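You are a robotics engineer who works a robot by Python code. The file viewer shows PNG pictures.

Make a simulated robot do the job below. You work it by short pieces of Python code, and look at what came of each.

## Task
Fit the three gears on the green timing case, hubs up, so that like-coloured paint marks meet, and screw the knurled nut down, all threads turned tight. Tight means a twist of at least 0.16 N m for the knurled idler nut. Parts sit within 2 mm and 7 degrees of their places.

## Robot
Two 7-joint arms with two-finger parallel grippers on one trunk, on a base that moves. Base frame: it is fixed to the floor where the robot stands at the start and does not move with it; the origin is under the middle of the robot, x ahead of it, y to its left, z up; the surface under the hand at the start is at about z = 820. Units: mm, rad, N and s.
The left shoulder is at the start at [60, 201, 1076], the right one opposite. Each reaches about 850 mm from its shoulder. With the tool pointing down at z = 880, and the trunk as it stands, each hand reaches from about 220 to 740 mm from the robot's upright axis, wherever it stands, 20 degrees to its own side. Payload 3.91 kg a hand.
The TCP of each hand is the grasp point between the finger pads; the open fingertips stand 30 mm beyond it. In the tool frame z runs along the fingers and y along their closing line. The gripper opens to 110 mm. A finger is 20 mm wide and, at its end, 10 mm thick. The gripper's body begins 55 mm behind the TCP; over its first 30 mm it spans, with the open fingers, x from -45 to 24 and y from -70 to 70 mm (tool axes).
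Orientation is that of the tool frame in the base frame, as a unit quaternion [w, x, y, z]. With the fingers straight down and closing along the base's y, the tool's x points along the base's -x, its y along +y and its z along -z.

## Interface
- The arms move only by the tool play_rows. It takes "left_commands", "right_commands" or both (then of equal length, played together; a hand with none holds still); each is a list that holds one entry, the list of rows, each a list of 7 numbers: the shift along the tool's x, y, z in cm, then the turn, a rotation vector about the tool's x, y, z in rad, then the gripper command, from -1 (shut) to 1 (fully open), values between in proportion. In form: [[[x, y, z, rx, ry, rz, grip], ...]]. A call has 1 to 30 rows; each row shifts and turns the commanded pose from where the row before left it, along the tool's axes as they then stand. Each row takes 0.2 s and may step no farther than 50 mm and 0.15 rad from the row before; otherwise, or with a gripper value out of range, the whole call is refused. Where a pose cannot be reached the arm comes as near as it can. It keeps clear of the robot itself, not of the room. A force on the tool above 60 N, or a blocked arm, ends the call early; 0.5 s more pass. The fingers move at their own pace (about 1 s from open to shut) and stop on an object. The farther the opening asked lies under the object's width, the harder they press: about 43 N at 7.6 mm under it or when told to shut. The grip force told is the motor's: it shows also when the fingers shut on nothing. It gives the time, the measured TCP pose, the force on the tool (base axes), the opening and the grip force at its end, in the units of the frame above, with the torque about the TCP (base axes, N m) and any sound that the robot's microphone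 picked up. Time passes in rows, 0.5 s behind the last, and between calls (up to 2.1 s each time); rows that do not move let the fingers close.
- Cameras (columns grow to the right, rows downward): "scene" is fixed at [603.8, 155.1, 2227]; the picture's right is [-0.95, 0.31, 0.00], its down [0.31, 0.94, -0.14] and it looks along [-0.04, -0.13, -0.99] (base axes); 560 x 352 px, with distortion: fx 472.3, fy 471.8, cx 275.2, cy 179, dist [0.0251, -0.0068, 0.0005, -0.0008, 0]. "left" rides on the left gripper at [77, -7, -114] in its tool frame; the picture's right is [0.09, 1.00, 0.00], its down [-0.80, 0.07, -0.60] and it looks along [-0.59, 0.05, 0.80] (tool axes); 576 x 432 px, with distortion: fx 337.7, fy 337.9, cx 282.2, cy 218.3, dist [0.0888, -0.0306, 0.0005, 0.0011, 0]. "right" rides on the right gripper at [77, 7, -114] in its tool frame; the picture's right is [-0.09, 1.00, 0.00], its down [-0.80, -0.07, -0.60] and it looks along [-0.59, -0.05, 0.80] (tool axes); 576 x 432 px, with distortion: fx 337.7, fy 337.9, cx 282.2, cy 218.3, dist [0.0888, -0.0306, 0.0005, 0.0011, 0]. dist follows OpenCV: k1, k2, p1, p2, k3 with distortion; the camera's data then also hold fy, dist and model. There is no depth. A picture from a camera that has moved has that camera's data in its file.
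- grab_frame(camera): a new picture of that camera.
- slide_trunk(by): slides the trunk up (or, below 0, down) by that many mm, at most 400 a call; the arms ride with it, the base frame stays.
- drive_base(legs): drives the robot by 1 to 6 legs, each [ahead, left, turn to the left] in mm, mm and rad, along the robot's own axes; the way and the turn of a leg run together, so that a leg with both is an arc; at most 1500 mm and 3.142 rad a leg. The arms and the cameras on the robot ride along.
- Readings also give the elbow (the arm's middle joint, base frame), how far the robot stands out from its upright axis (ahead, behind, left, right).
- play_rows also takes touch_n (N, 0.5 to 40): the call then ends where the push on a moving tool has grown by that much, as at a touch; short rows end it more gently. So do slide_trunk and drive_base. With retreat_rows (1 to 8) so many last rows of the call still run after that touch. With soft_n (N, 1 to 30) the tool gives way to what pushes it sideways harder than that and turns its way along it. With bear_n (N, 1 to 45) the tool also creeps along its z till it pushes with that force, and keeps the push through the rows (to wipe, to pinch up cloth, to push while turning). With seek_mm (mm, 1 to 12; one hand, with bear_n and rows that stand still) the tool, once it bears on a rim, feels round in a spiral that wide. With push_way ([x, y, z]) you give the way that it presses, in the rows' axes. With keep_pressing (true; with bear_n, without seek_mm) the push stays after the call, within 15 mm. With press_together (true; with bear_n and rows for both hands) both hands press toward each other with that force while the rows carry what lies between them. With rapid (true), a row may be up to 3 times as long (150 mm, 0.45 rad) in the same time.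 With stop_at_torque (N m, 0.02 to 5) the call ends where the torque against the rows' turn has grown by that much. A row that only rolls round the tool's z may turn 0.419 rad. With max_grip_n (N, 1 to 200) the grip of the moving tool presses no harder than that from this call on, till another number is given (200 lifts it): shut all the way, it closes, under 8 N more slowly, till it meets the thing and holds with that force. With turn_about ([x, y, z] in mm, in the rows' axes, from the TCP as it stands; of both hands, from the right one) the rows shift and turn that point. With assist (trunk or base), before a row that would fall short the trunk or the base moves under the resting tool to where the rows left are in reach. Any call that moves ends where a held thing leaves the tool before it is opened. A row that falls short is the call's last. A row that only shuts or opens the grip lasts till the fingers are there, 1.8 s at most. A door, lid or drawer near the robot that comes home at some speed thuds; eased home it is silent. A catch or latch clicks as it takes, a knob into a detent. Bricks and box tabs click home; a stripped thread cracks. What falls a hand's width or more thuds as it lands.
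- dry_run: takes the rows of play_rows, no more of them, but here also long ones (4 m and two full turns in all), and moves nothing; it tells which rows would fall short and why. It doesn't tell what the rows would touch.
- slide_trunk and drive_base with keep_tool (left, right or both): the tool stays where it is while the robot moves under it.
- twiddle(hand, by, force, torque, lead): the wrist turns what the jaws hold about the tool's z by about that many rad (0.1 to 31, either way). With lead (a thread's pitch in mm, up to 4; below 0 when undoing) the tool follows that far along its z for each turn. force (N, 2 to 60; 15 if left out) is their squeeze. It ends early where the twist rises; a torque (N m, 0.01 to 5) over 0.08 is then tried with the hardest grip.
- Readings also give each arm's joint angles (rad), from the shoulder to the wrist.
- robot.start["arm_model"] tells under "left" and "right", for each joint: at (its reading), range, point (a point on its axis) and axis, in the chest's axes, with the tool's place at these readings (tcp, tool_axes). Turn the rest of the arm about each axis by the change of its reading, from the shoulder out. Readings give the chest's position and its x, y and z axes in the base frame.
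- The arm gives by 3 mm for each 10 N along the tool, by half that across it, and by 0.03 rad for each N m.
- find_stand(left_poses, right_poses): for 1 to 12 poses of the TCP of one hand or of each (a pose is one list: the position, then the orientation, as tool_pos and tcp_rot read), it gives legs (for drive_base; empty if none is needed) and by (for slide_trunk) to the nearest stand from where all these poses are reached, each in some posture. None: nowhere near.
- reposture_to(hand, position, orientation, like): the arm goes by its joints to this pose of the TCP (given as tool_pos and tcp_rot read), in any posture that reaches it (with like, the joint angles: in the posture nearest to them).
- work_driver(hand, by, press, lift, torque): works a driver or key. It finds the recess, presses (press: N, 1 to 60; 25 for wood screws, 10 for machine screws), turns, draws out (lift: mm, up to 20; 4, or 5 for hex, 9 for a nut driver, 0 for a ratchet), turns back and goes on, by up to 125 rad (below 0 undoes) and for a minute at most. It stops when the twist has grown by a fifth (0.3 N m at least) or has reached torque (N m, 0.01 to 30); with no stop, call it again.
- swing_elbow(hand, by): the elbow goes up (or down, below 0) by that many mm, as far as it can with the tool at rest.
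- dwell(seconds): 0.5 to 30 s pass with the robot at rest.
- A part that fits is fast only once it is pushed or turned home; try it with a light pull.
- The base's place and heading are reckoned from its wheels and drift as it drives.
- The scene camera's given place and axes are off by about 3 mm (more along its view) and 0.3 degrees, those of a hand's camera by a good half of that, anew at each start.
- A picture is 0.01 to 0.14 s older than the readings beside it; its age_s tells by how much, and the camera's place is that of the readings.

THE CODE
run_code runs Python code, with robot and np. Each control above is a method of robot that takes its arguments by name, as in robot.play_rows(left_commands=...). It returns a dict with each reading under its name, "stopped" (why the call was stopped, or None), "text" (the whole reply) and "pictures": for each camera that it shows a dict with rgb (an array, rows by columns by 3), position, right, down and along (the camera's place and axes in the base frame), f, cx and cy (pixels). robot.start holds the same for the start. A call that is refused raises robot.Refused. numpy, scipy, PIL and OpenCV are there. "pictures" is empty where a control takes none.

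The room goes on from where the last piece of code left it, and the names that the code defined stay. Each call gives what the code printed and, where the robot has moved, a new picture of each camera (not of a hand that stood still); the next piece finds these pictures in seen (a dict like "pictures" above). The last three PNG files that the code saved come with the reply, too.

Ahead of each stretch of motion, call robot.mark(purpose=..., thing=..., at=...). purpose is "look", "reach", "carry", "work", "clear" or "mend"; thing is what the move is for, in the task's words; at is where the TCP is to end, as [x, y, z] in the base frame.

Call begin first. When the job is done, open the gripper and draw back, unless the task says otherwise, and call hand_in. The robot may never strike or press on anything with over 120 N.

Request:
begin()

```text
The code runs in /workdir/runs/start0.
clock: 0.0
left_tool_pos: [377.3, 237.8, 1146.7]
left_tcp_rot: [-0.001, 0.0, 1.0, 0.0]
left_ft_force: [0.1, 0.0, -0.5]
left_moment: [-0.03, 0.0, -0.02]
left_finger_gap: 109.8
left_finger_force: 0.1
left_joint angles: [-0.15, 0.049, 0.044, 1.737, -0.349, 1.435, 0.255]
left_elbow: [77.0, 314.5, 1395.1]
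right_tool_pos: [444.6, -40.4, 1093.7]
right_tcp_rot: [-0.001, 0.0, 1.0, -0.001]
right_ft_force: [1.0, 0.8, 0.4]
right_moment: [-0.02, -0.02, -0.04]
right_finger_gap: 110.1
right_finger_force: 0.1
right_joint angles: [-0.597, 0.513, -0.087, 1.525, -0.271, 1.293, 0.616]
right_elbow: [198.0, -213.9, 1387.6]
trunk travel left (down, up): [-520.0, 70.0]
robot x, y, heading: [-2.0, -2.4, 0.003]
stands out: [496.0, 287.0, 384.0, 297.0]
chest position: [1.9, 1.5, 1076.5]
chest axes: [[1.0, 0.0, -0.0015], [0.0, 1.0, -0.0005], [0.0015, 0.0005, 1.0]]
at 0 s; pictures: scene, right, left
```

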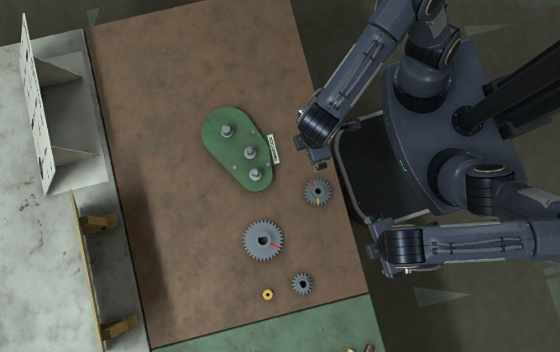

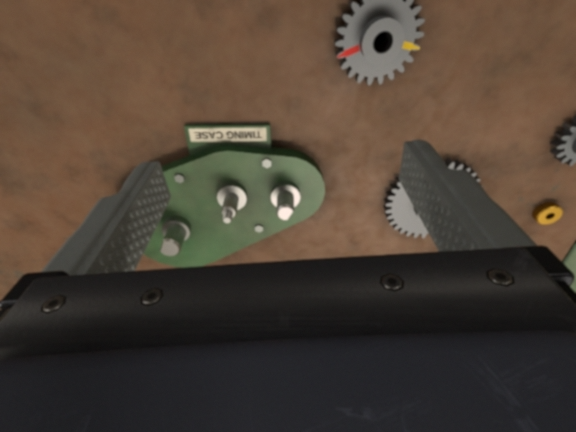

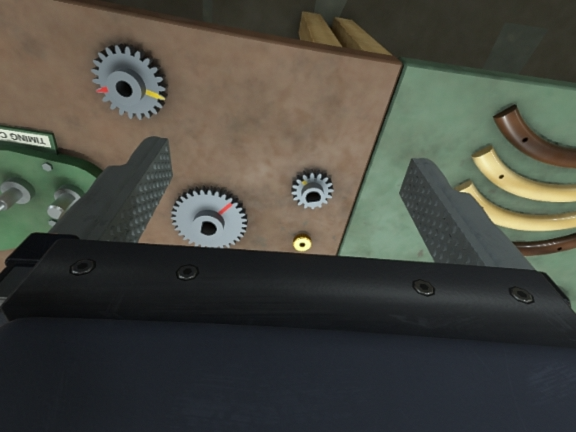

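```python
import cv2, json
from PIL import Image
S=robot.start
print(S.keys())
print(S['text'][:200])
for k,p in S['pictures'].items():
    print(k,{a:(b if a!='rgb' else b.shape) for a,b in p.items()})
print(S['arm_model'])
def zoom(p,box,s,name):
    im=p['rgb'] if isinstance(p,dict) else p
    x0,y0,x1,y1=box
    c=im[y0:y1,x0:x1]
    c=cv2.resize(c,None,fx=s,fy=s,interpolation=cv2.INTER_CUBIC)
    Image.fromarray(c).save(name)
P=S['pictures']
zoom(P['scene'],(180,90,350,320),5,'a.png')
zoom(P['right'],(130,0,450,280),4,'b.png')
zoom(P['left'],(0,30,350,270),4,'c.png')
```

```text
dict_keys(['stopped', 'text', 'clock', 'left_tool_pos', 'left_tcp_rot', 'left_ft_force', 'left_moment', 'left_finger_gap', 'left_finger_force', 'left_joint angles', 'left_elbow', 'right_tool_pos', 'right_tcp_rot', 'right_ft_force', 'right_moment', 'right_finger_gap', 'right_finger_force', 'right_joint angles', 'right_elbow', 'trunk travel left (down, up)', 'robot x, y, heading', 'stands out', 'chest position', 'chest axes', 'pictures', 'arm_model'])
clock: 0.0
left_tool_pos: [377.3, 237.8, 1146.7]
left_tcp_rot: [-0.001, 0.0, 1.0, 0.0]
left_ft_force: [0.1, 0.0, -0.5]
left_moment: [-0.03, 0.0, -0.02]
left_finger_gap: 109.8
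left_finger_force: 0.1
le
scene {'position': array([ 603.8,  155.1, 2227. ]), 'right': array([-0.9496,  0.3134,  0.    ]), 'down': array([ 0.3105,  0.9409, -0.1354]), 'along': array([-0.0424, -0.1286, -0.9908]), 'f': 472.3, 'cx': 275.2, 'cy': 179.0, 'fy': 471.8, 'dist': array([ 0.0251, -0.0068,  0.0005, -0.0008,  0.    ]), 'model': 'radial', 'age_s': 0.049, 'rgb': (352, 560, 3)}
right {'position': array([ 367.2,  -33. , 1206.9]), 'right': array([8.750e-02, 9.961e-01, 2.000e-04]), 'down': array([ 0.8017, -0.0706,  0.5935]), 'along': array([ 0.5912, -0.0517, -0.8048]), 'f': 337.7, 'cx': 282.2, 'cy': 218.3, 'fy': 337.9, 'dist': array([ 0.0888, -0.0306,  0.0005,  0.0011,  0.    ]), 'model': 'radial', 'age_s': 0.036, 'rgb': (432, 576, 3)}
left {'position': array([ 299.6,  233.5, 1259.4]), 'right': array([-8.800e-02,  9.961e-01, -1.000e-04]), 'down': array([0.8019, 0.071 , 0.5934]), 'along': array([ 0.5911,  0.0521, -0.8049]), 'f': 337.7, 'cx': 282.2, 'cy': 218.3, 'fy': 337.9, 'dist': array([ 0.0888, -0.0306,  0.0005,  0.0011,  0.    ]), 'model': 'radial', 'age_s': 0.018, 'rgb': (432, 576, 3)}
{'left': {'at': [-0.14957, 0.04835, 0.04311, 1.73608, -0.34872, 1.43518, 0.25412], 'range': [[-2.25147, 2.25147], [-1.46608, 2.05949], [-2.56563, 2.56563], [0.03491, 2.6529], [-2.86234, 2.86234], [-2.00713, 2.00713], [-3.00197, 3.00197]], 'point': [[58.6, 145.8, -150.8], [58.4, 200.9, 0.4], [63.1, 234.9, 95.8], [74.0, 314.2, 318.5], [169.8, 289.3, 305.2], [373.3, 236.6, 276.9], [373.5, 236.6, 206.9]], 'axis': [[-0.0014, 0.3424, 0.9396], [0.1496, 0.9291, -0.3384], [-0.0463, -0.3353, -0.941], [0.192, 0.9214, -0.3378], [-0.9593, 0.2488, 0.1334], [0.2512, 0.9679, 0.001], [-0.002, -0.0005, 1.0]], 'slides': [False, False, False, False, False, False, False], 'tcp': [373.8, 236.7, 71.9], 'tool_axes':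 [[-1.0, -0.0001, -0.002], [-0.0001, 1.0, 0.0005], [0.002, 0.0005, -1.0]]}, 'right': {'at': [-0.5976, 0.51278, -0.08762, 1.52507, -0.27053, 1.29242, 0.61662], 'range': [[-2.25147, 2.25147], [-1.46608, 2.05949], [-2.56563, 2.56563], [0.03491, 2.6529], [-2.86234, 2.86234], [-2.00713, 2.00713], [-3.00197, 3.00197]], 'point': [[58.6, -146.7, -150.9], [58.4, -202.0, 0.2], [99.4, -206.0, 92.9], [195.0, -215.5, 309.1], [273.4, -159.9, 281.8], [440.0, -42.0, 223.9], [440.1, -41.9, 153.9]], 'axis': [[0.0014, 0.3434, -0.9392], [-0.5631, 0.7765, 0.283], [0.4042, -0.04, 0.9138], [-0.4978, 0.8285, 0.2564], [0.7851, 0.5561, -0.2729], [-0.5782, 0.8159, -0.0007], [0.0019, 0.0006, -1.0]], 'slides': [False, False, False, False, False, False, False], 'tcp': [440.3, -41.8, 18.9], 'tool_axes': [[-1.0, 0.0001, -0.0019], [0.0001, 1.0, 0.0006], [0.0019, 0.0006, -1.0]]}}
at 0 s; pictures: a.png, b.png, c.png
```

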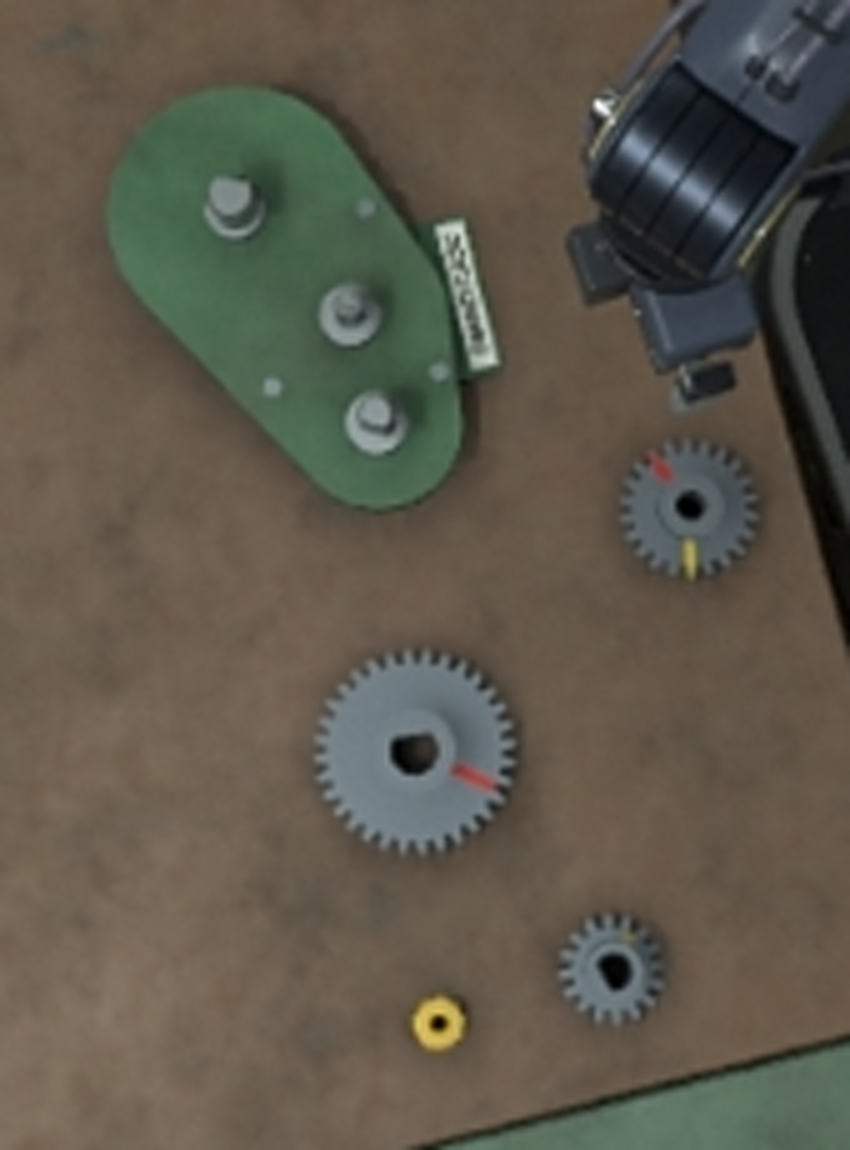

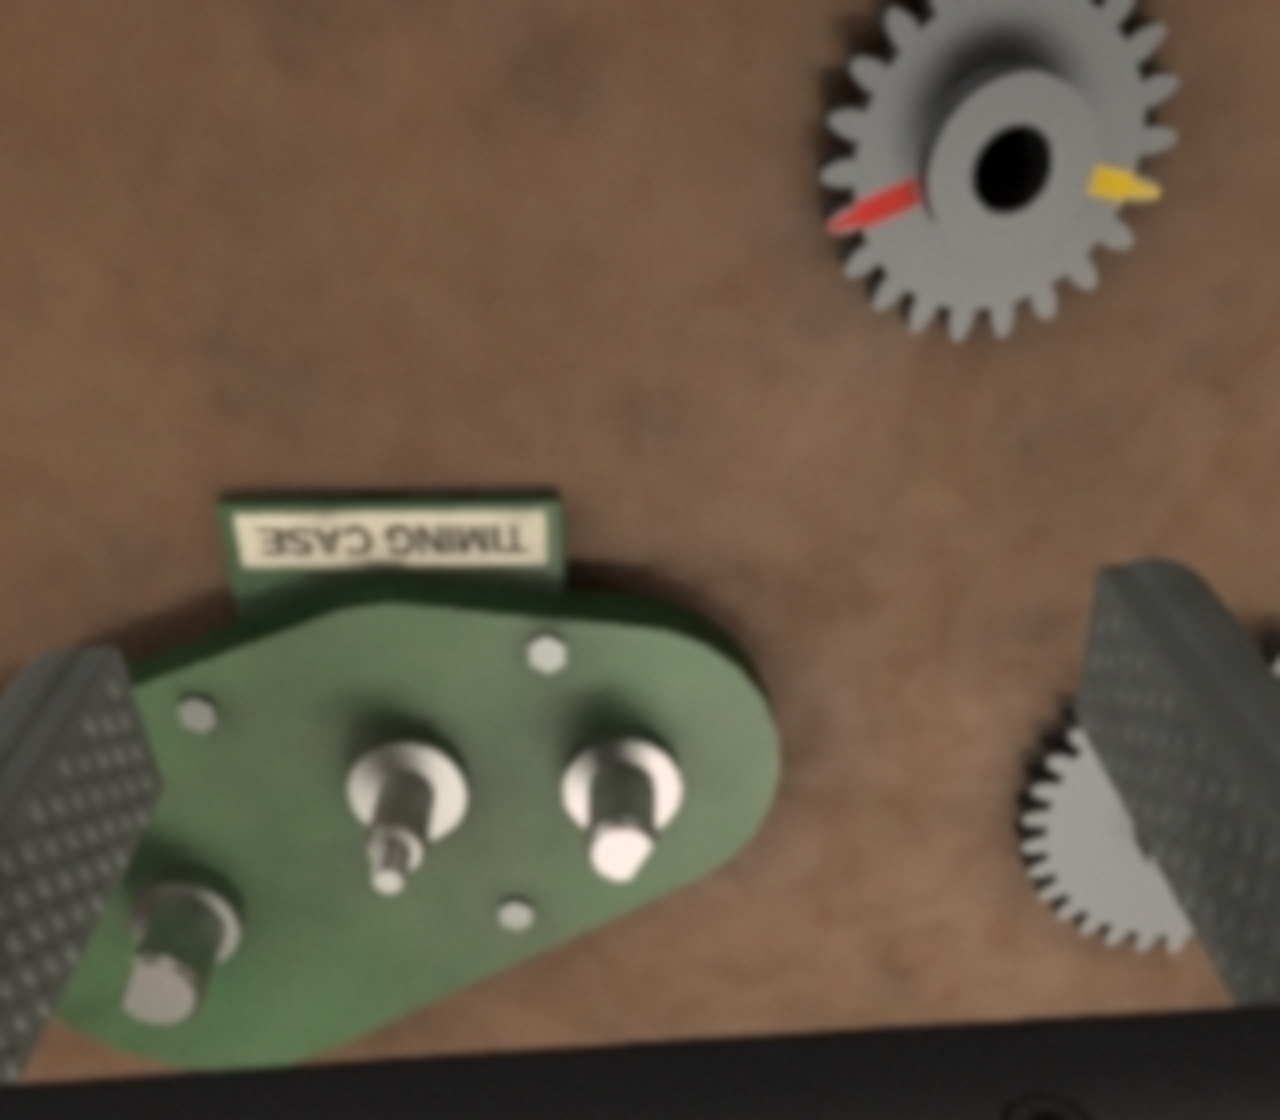

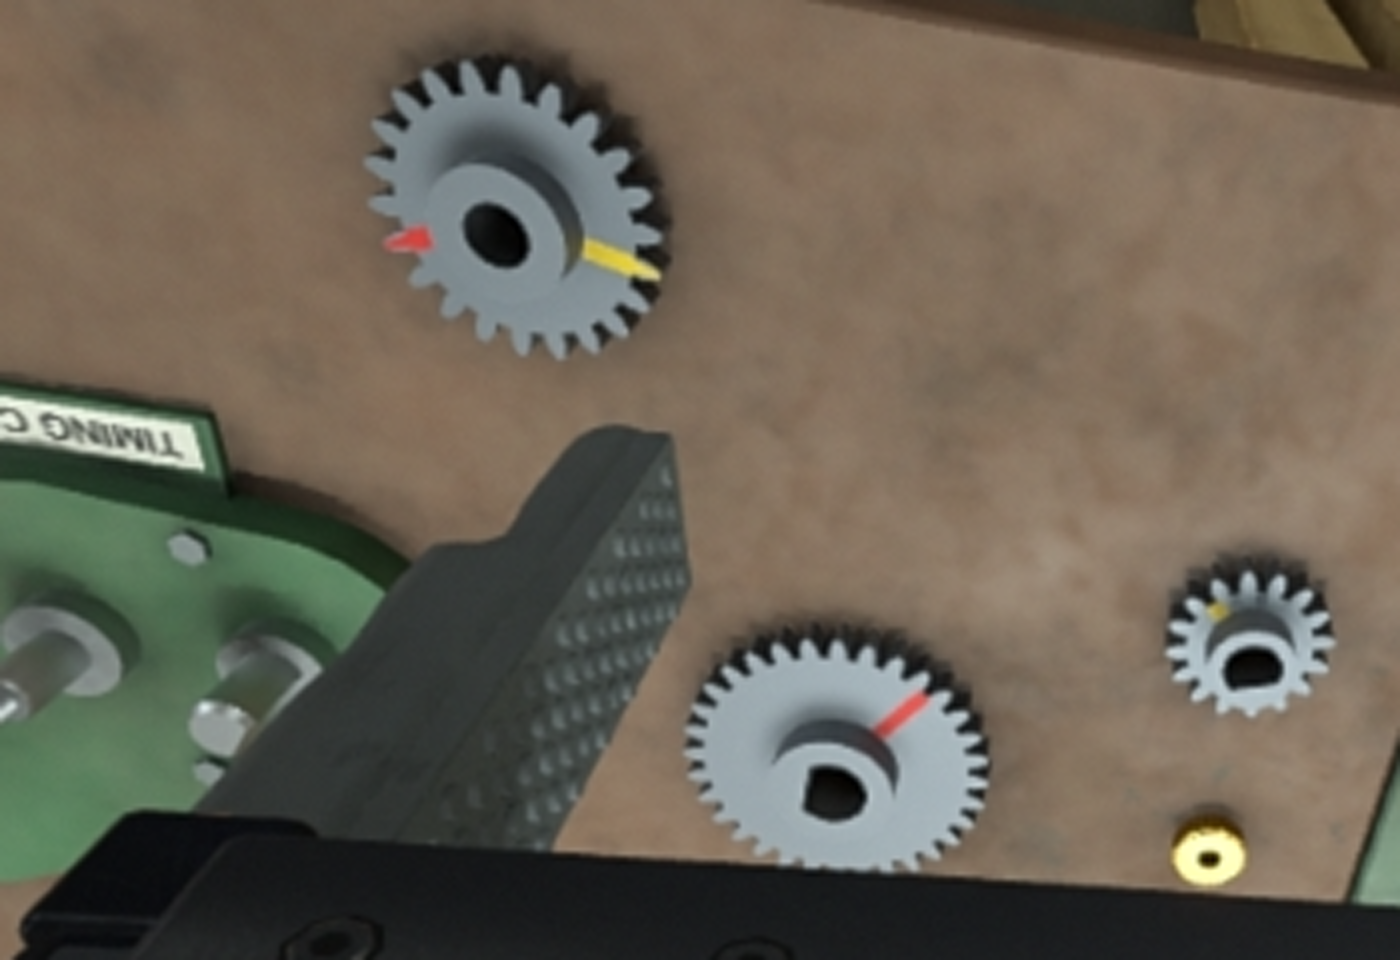

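```python
from scipy.spatial.transform import Rotation as Rot
from scipy.optimize import least_squares
def Kof(p): return np.array([[p['f'],0,p['cx']],[0,p['fy'],p['cy']],[0,0,1.]])
def Rof(p):
    M=np.array([p['right'],p['down'],p['along']],float)
    u,s,vt=np.linalg.svd(M); return u@vt
def ray(p,uv):
    uv=np.array(uv,float).reshape(-1,1,2)
    n=cv2.undistortPoints(uv,Kof(p),np.array(p['dist'])).reshape(-1,2)
    d=np.c_[n,np.ones(len(n))]@Rof(p)
    return d/np.linalg.norm(d,axis=1)[:,None]
def onz(p,uv,z):
    d=ray(p,uv); o=np.array(p['position'],float)
    r=o+d*((z-o[2])/d[:,2])[:,None]
    return r[0] if np.ndim(uv)==1 else r
def proj(p,X):
    X=np.array(X,float); one=X.ndim==1
    Xc=(X.reshape(-1,3)-p['position'])@Rof(p).T
    x=Xc[:,0]/Xc[:,2]; y=Xc[:,1]/Xc[:,2]
    k1,k2,p1,p2,k3=p['dist']; r2=x*x+y*y
    f=1+k1*r2+k2*r2*r2+k3*r2**3
    xd=x*f+2*p1*x*y+p2*(r2+2*x*x); yd=y*f+p1*(r2+2*y*y)+2*p2*x*y
    r=np.c_[p['f']*xd+p['cx'],p['fy']*yd+p['cy']]
    return r[0] if one else r
def tri(obs):
    A=np.zeros((3,3));b=np.zeros(3)
    for p,uv in obs:
        d=ray(p,uv)[0]; M=np.eye(3)-np.outer(d,d); A+=M; b+=M@p['position']
    X=np.linalg.solve(A,b)
    r=least_squares(lambda X:np.concatenate([proj(p,X)-np.array(uv) for p,uv in obs]),X)
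    return r.x.round(1),r.fun.round(2)
def ortho(p,cx,cy,z,half,res=0.15):
    # top view: up = +x, left = +y
    n=int(2*half/res)
    t=(np.arange(n)-(n-1)/2)*res
    X=np.stack([cx-t[:,None]+0*t[None,:],cy-t[None,:]+0*t[:,None],np.full((n,n),z)],-1)
    uv=proj(p,X.reshape(-1,3)).reshape(n,n,2).astype(np.float32)
    return cv2.remap(p['rgb'],uv[...,0],uv[...,1],cv2.INTER_CUBIC)
sc=lambda x,y:(180+(x+.5)/5-.5,90+(y+.5)/5-.5)
rr=lambda x,y:(130+(x+.5)/4-.5,0+(y+.5)/4-.5)
ll=lambda x,y:(0+(x+.5)/4-.5,30+(y+.5)/4-.5)
Ps,Pr,Pl=P['scene'],P['right'],P['left']
print('idler bore',tri([(Ps,sc(689,506)),(Pr,rr(1012,168)),(Pl,ll(496,234))]))
print('idler bore rl',tri([(Pr,rr(1012,168)),(Pl,ll(496,234))]))
print('idler red tip',tri([(Ps,sc(651,453)),(Pr,rr(829,228)),(Pl,ll(385,243))]))
print('idler yel tip',tri([(Ps,sc(691,579)),(Pr,rr(1161,192)),(Pl,ll(661,275))]))
print('big bore',tri([(Ps,sc(414,752)),(Pl,ll(836,794))]))
print('small bore',tri([(Ps,sc(613,971)),(Pl,ll(1253,667))]))
print('nut',tri([(Ps,sc(438,1023)),(Pl,ll(1209,858)),(Pr,(549.5,215))]))
print('bolt1',tri([(Ps,sc(439,371)),(Pl,ll(186,547)),(Pr,rr(546,655))]))
print('crank top',tri([(Ps,sc(374,409)),(Pl,ll(215,730)),(Pr,rr(620,853))]))
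print('idler top',tri([(Ps,sc(349,303)),(Pr,rr(387,879))]))
print('cam top',tri([(Ps,sc(231,195)),(Pr,rr(159,993))]))
print('idler collar',tri([(Ps,sc(350,316)),(Pr,rr(408,793)),(Pl,ll(62,651))]))
print('crank collar',tri([(Ps,sc(375,423)),(Pr,rr(622,790))]))
print('cam collar',tri([(Ps,sc(234,209)),(Pr,rr(186,930))]))
```

```text
idler bore (array([435.8,  56.7, 839.1]), array([ 1.39,  2.79, -0.8 , -0.6 , -0.4 ,  0.96]))
idler bore rl (array([435.7,  57.2, 839. ]), array([-0.25, -0.74,  0.1 ,  0.95]))
idler red tip (array([447.7,  15.8, 822.1]), array([ 0.29,  2.35, -0.67, -0.83, -0.34,  0.96]))
idler yel tip (array([447.9,  97.9, 823.8]), array([ 1.17,  3.09, -0.68, -0.67, -0.69,  0.93]))
big bore (array([638.6, 143.7, 836.7]), array([ 0.22,  3.56, -1.82, -0.53]))
small bore (array([565. , 299.3, 838. ]), array([ 1.55,  3.58, -2.05, -0.15]))
nut (array([669.8, 295.9, 827.8]), array([ 1.55,  3.35, -2.08,  0.99, -0.19, -0.83]))
bolt1 (array([555.3, -70. , 832.5]), array([-0.39,  2.51, -0.49,  1.11, -0.62, -1.25]))
crank top (array([599.5, -51.3, 877.1]), array([-0.18,  3.19, -0.69,  1.35, -0.75, -1.46]))
idler top (array([ 591.2, -117.1,  896.5]), array([ 0.22,  0.97, -0.39,  0.05]))
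cam top (array([ 637.9, -200. ,  883.9]), array([ 0.03,  1.75, -0.71, -0.02]))
idler collar (array([ 596.3, -118.6,  840.7]), array([-0.76,  2.03, -0.29, -1.09, -0.56,  0.76]))
crank collar (array([597.1, -50.4, 849.9]), array([ 0.88,  1.75, -0.8 ,  0.23]))
cam collar (array([ 639.4, -200.6,  850.5]), array([ 0.06,  1.6 , -0.68, -0.01]))
at 0 s; pictures: none, as the robot has not moved
```

```python
def sv(name,ims,cols=None):
    if isinstance(ims,list):
        h=max(i.shape[0] for i in ims); w=max(i.shape[1] for i in ims)
        ims=[np.pad(i,((0,h-i.shape[0]),(0,w-i.shape[1]),(0,0))) for i in ims]
        cols=cols or len(ims)
        while len(ims)%cols: ims.append(np.zeros_like(ims[0]))
        ims=np.vstack([np.hstack(ims[i:i+cols]) for i in range(0,len(ims),cols)])
    Image.fromarray(np.ascontiguousarray(ims)).save(name)
def avg(cam,n=6):
    fr=[robot.grab_frame(camera=cam)['pictures'][cam] for i in range(n)]
    p=dict(fr[-1]); p['rgbf']=np.mean([f['rgb'].astype(np.float32) for f in fr],0); p['rgb']=p['rgbf'].round().astype(np.uint8); return p
r=robot.grab_frame(camera='left'); print(r.keys(), r['text'])
print(np.abs(r['pictures']['left']['rgb'].astype(float)-Pl['rgb']).mean())
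for n,uv in [('big',ll(836,794)),('small',ll(1253,667)),('idler',ll(496,234))]:
    print(n,onz(Pl,uv,839))
sv('a.png',[ortho(Pl,436,57,823,70,.25),ortho(Pl,636,146,823,70,.25),ortho(Pl,564,302,823,70,.25),ortho(Ps,436,50,823,70,.25),ortho(Ps,636,139,823,70,.25),ortho(Ps,564,295,823,70,.25)],3)
sv('b.png',[ortho(Pr,599,-51,878,25,.1),ortho(Pl,599,-51,878,25,.1),ortho(Ps,597,-59,878,25,.1),ortho(Pr,641,-202,880,25,.1),ortho(Pr,597,-118,890,25,.1),ortho(Ps,637,-205,880,25,.1)],3)
```

```text
dict_keys(['stopped', 'text', 'taken', 'pictures']) taken
0.8499295374657064
big [637.635586   146.99034095 839.        ]
small [564.34252664 302.22583216 839.        ]
idler [434.66561783  57.2843947  839.        ]
at 0 s; pictures: a.png, b.png
```

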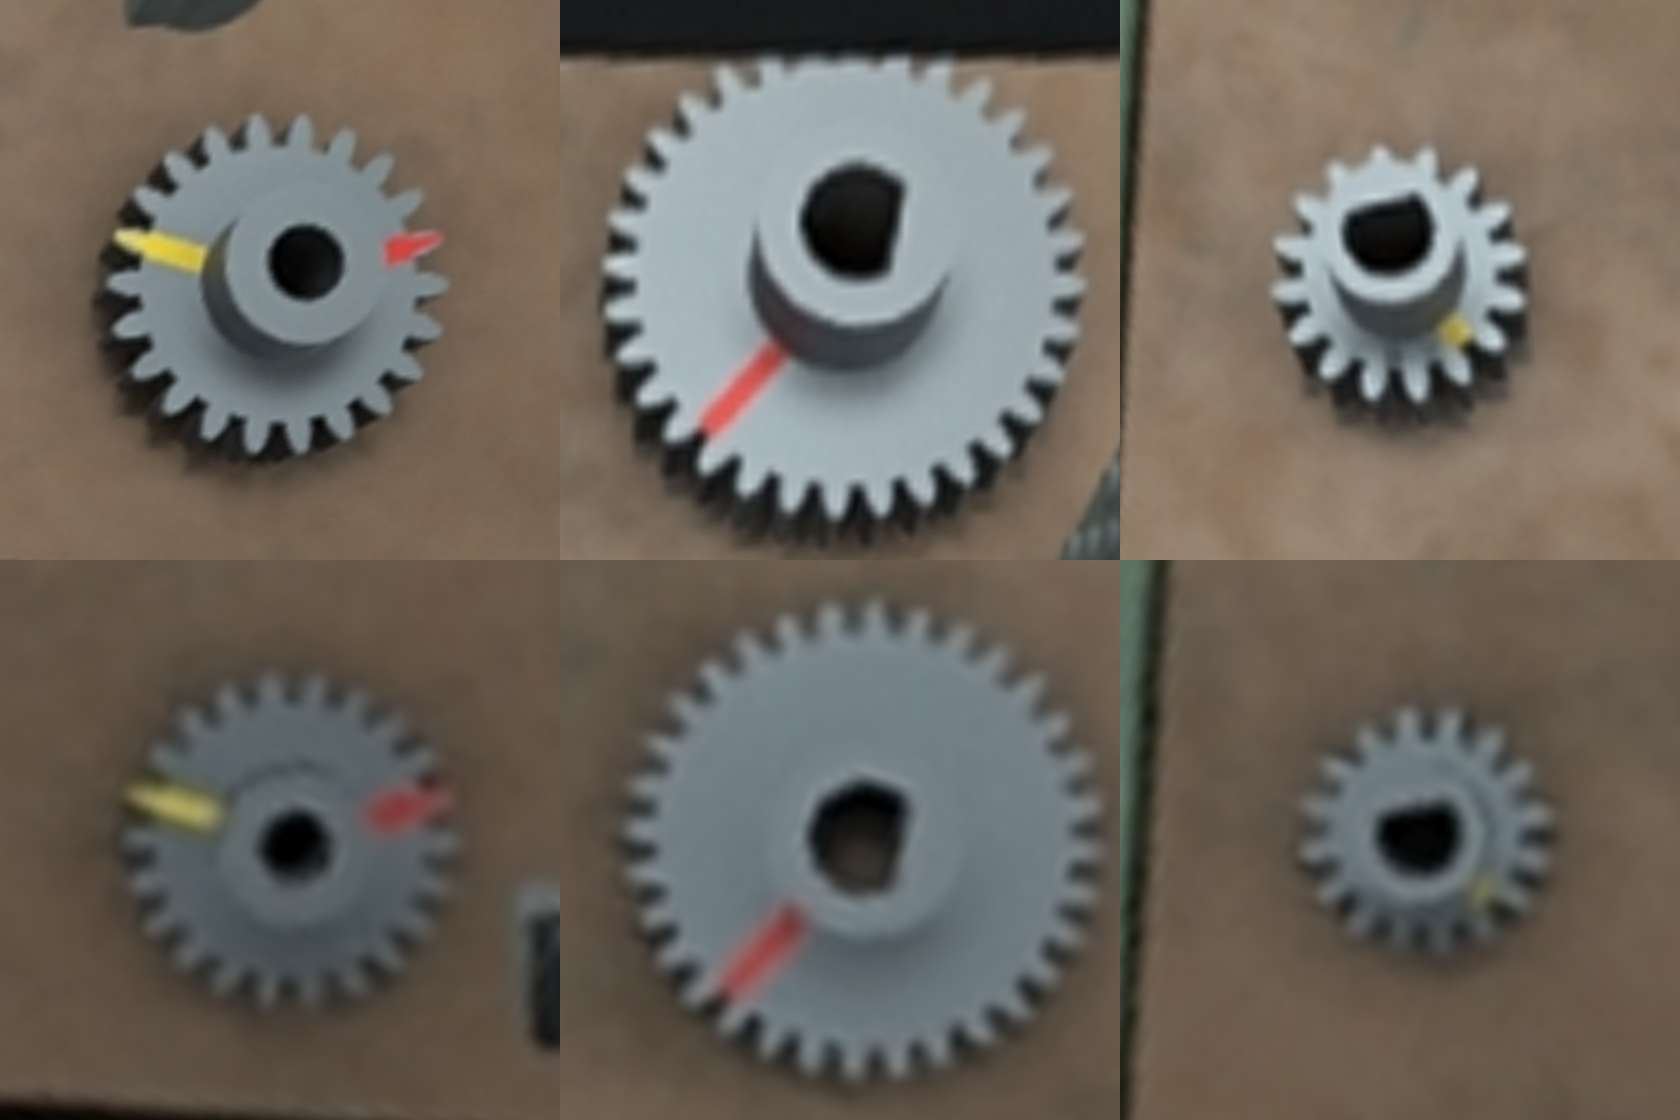

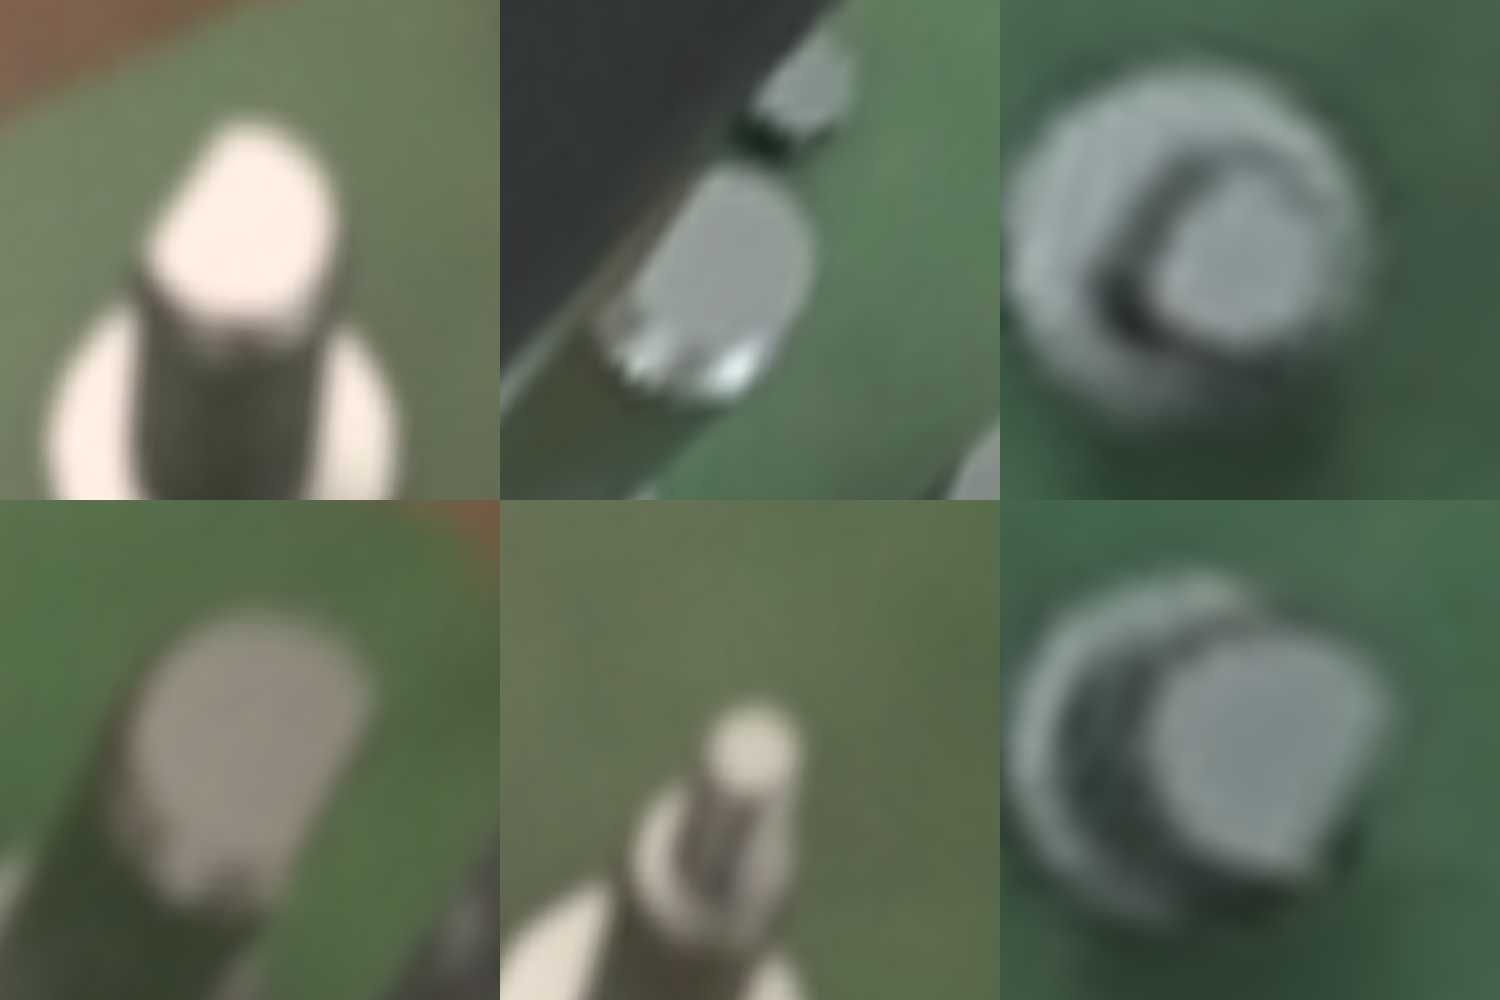

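```python
def Rdown(yaw_deg):
    return Rot.from_euler('z',yaw_deg,degrees=True)*Rot.from_quat([0,1,0,0])
def q_of(R):
    x,y,z,w=R.as_quat(); return [float(w),float(x),float(y),float(z)]
def R_of(q): return Rot.from_quat([q[1],q[2],q[3],q[0]])
def pose(p,yaw): return [float(a) for a in p]+q_of(Rdown(yaw))
print('table edge',onz(Ps,[(291,0),(330,140),(368,292)],812))
for z in (150,300,400): print('base front',z,onz(Ps,[(333,140),(352,212)],z).round())
print('chest front',onz(Ps,[(392,160)],950).round())
tests={
'L all':dict(left_poses=[pose((564,302,855),-45),pose((599,-51,885),0),pose((637,147,855),0),pose((640,-202,885),-20),pose((435,57,855),-12),pose((597,-118,885),0),pose((670,296,845),0)]),
'split':dict(left_poses=[pose((564,302,855),-45),pose((599,-51,885),0),pose((599,-51,960),0),pose((597,-118,960),0),pose((670,296,845),0)],right_poses=[pose((637,147,855),20),pose((637,147,960),20),pose((640,-202,885),0),pose((435,57,855),0),pose((597,-118,885),12)]),
'R all':dict(right_poses=[pose((564,302,855),0),pose((599,-51,885),45),pose((637,147,855),20),pose((640,-202,885),0),pose((435,57,855),0),pose((597,-118,885),12),pose((670,296,845),20)]),
}
for k,v in tests.items(): print(k,robot.find_stand(**v)['text'])
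zoom(Ps,(280,0,560,352),3,'a.png')
zoom(Pl,(200,0,576,200),3,'b.png')
```

```text
table edge [[ 315.14513995 -558.82574204  812.        ]
 [ 346.31925595  -90.45168239  812.        ]
 [ 390.17043909  373.15493838  812.        ]]
base front 150 [[ 213. -201.  150.]
 [ 240.  130.  150.]]
base front 300 [[ 241. -175.  300.]
 [ 267.  132.  300.]]
base front 400 [[ 260. -158.  400.]
 [ 284.  133.  400.]]
chest front [[229.  40. 950.]]
L all legs: [[75.0, -75.0, 0.0], [0.0, 0.0, -0.262]]
by: 0.0
split legs: None
by: None
R all legs: [[150.0, 150.0, 0.0]]
by: 0.0
at 0 s; pictures: scene, a.png, b.png
```

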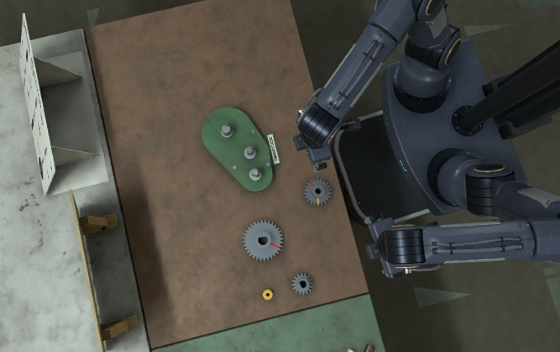

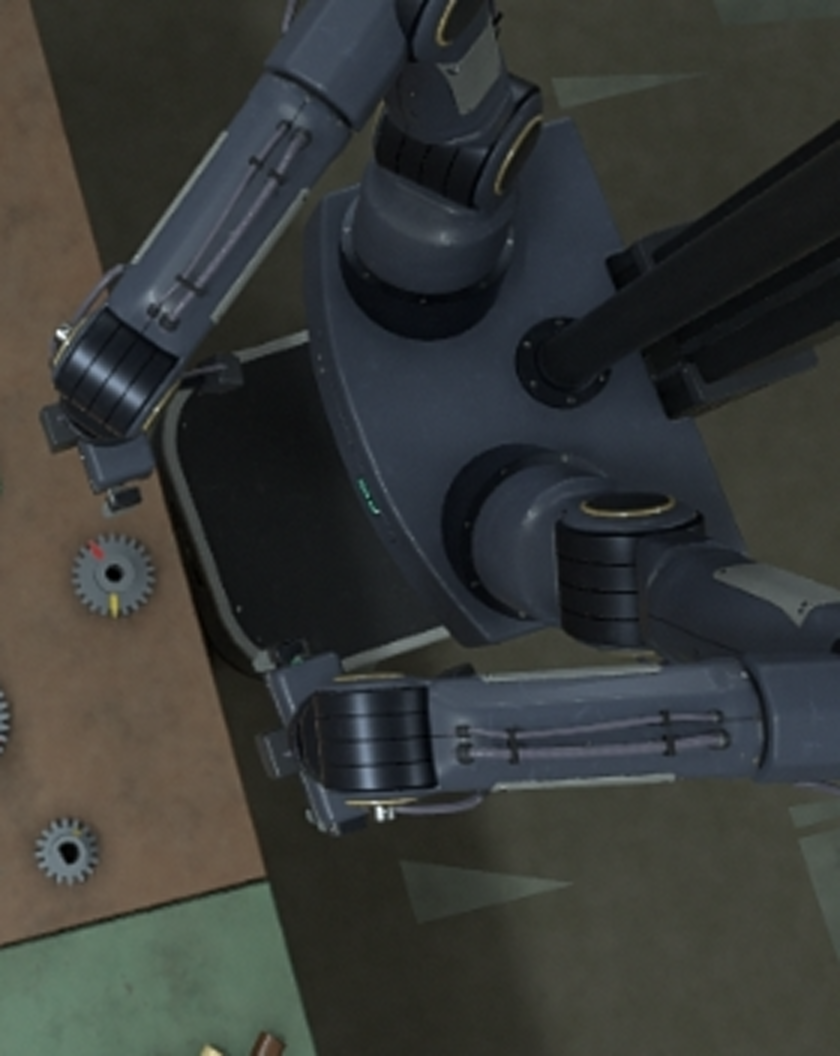

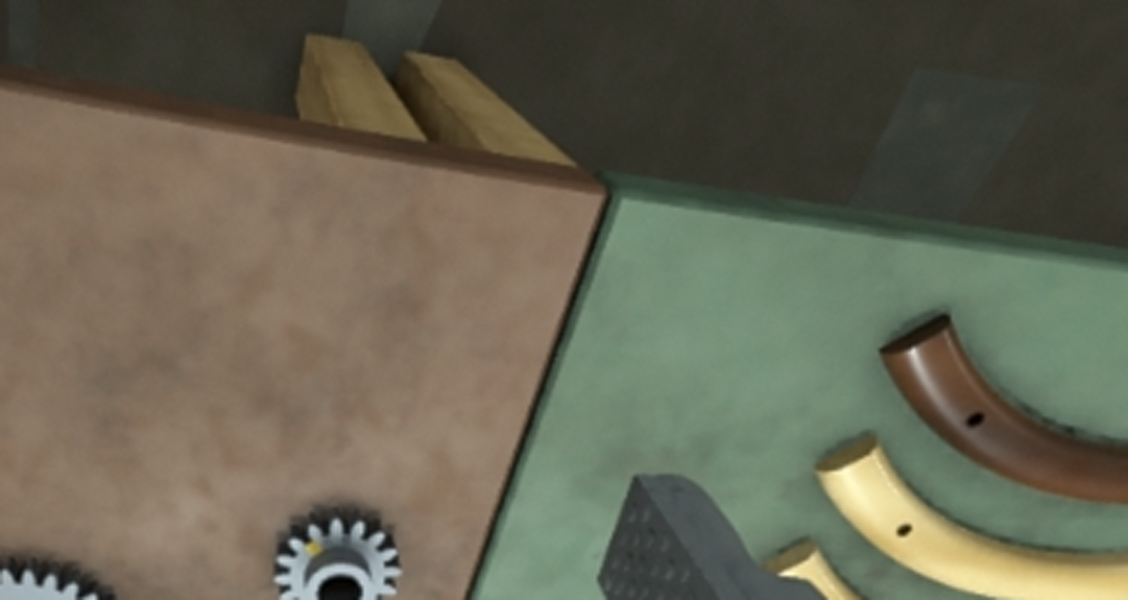

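```python
P0={c:avg(c) for c in ('scene','left','right')}
robot.mark(purpose='reach',thing='gears and timing case',at=[445,-21,1147])
r=robot.drive_base(legs=[[0,0,-0.62]])
print(r['text']); last=r
```

```text
clock: 2.1
left_tool_pos: [445.3, -19.6, 1146.5]
left_tcp_rot: [-0.001, 0.299, 0.954, 0.0]
left_ft_force: [-0.4, 0.6, 0.2]
left_moment: [0.02, -0.01, 0.01]
left_finger_gap: 109.8
left_finger_force: 0.0
left_joint angles: [-0.15, 0.049, 0.044, 1.735, -0.349, 1.438, 0.255]
left_elbow: [241.5, 214.9, 1393.7]
right_tool_pos: [340.8, -288.1, 1094.2]
right_tcp_rot: [-0.001, 0.299, 0.954, 0.0]
right_ft_force: [0.2, -0.6, -0.2]
right_moment: [0.01, 0.01, 0.02]
right_finger_gap: 110.1
right_finger_force: 0.2
right_joint angles: [-0.597, 0.513, -0.087, 1.524, -0.271, 1.295, 0.616]
right_elbow: [33.9, -292.0, 1385.3]
trunk travel left (down, up): [-520.0, 70.0]
robot x, y, heading: [-4.3, 0.1, -0.608]
stands out: [496.0, 287.0, 384.0, 297.0]
chest position: [1.3, -0.3, 1075.7]
chest axes: [[0.8212, -0.5706, -0.0015], [0.5706, 0.8212, -0.0006], [0.0016, -0.0004, 1.0]]
at 2 s; pictures: scene, right, left
```

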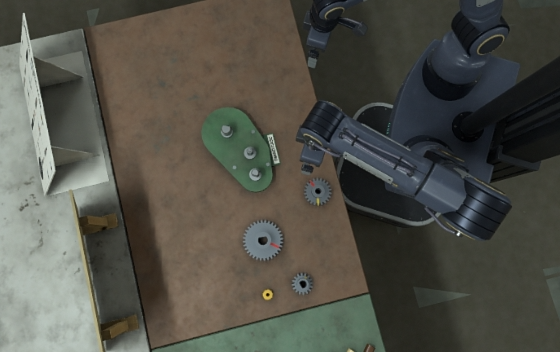

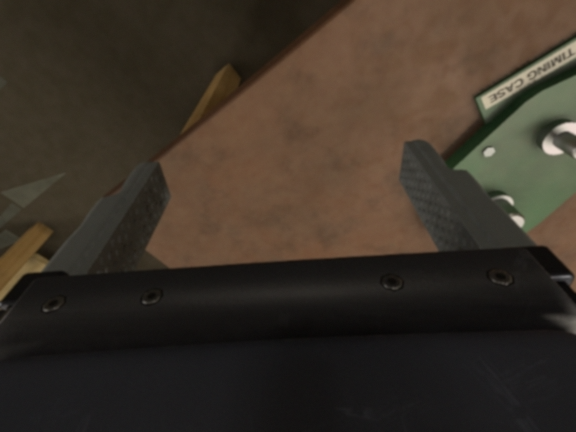

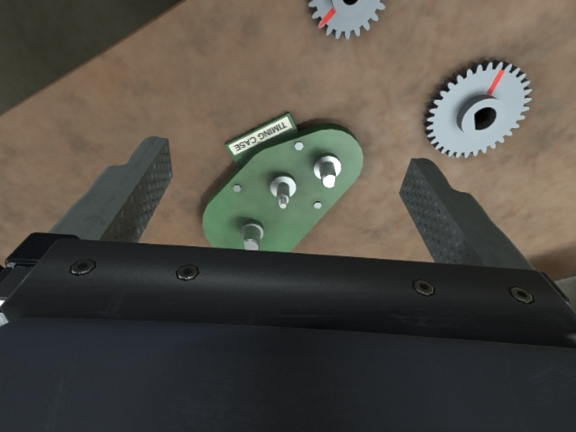

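```python
V=[]
def snap(r,tag):
    p=avg('left'); p['tcp']=np.array(r['left_tool_pos'],float); p['R']=R_of(r['left_tcp_rot']); p['tag']=tag; p['q']=r['left_joint angles']; p['r']={k:v for k,v in r.items() if k not in('pictures',)}
    V.append(p)
    print(tag,'cam in tool',p['R'].inv().apply(p['position']-p['tcp']).round(2),(p['R'].inv().as_matrix()@Rof(p).T).T.round(4).tolist())
    return p
p1=snap(last,'turned')
P1={c:avg(c) for c in ('scene','right')}
print(p1['position'])
zoom(p1,(190,100,380,260),7,'a.png')
zoom(p1,(410,45,545,170),8,'b.png')
sv('c.png',[ortho(p1,599,-51,878,25,.1),ortho(p1,597,-118,890,25,.1),ortho(p1,641,-202,880,25,.1)])
```

```text
turned cam in tool [  78.05   -7.41 -114.85] [[0.0884, 0.9961, 0.0005], [-0.8009, 0.0714, -0.5945], [-0.5922, 0.0521, 0.8041]]
[ 377.2   18.8 1261.5]
at 2 s; pictures: a.png, b.png, c.png
```

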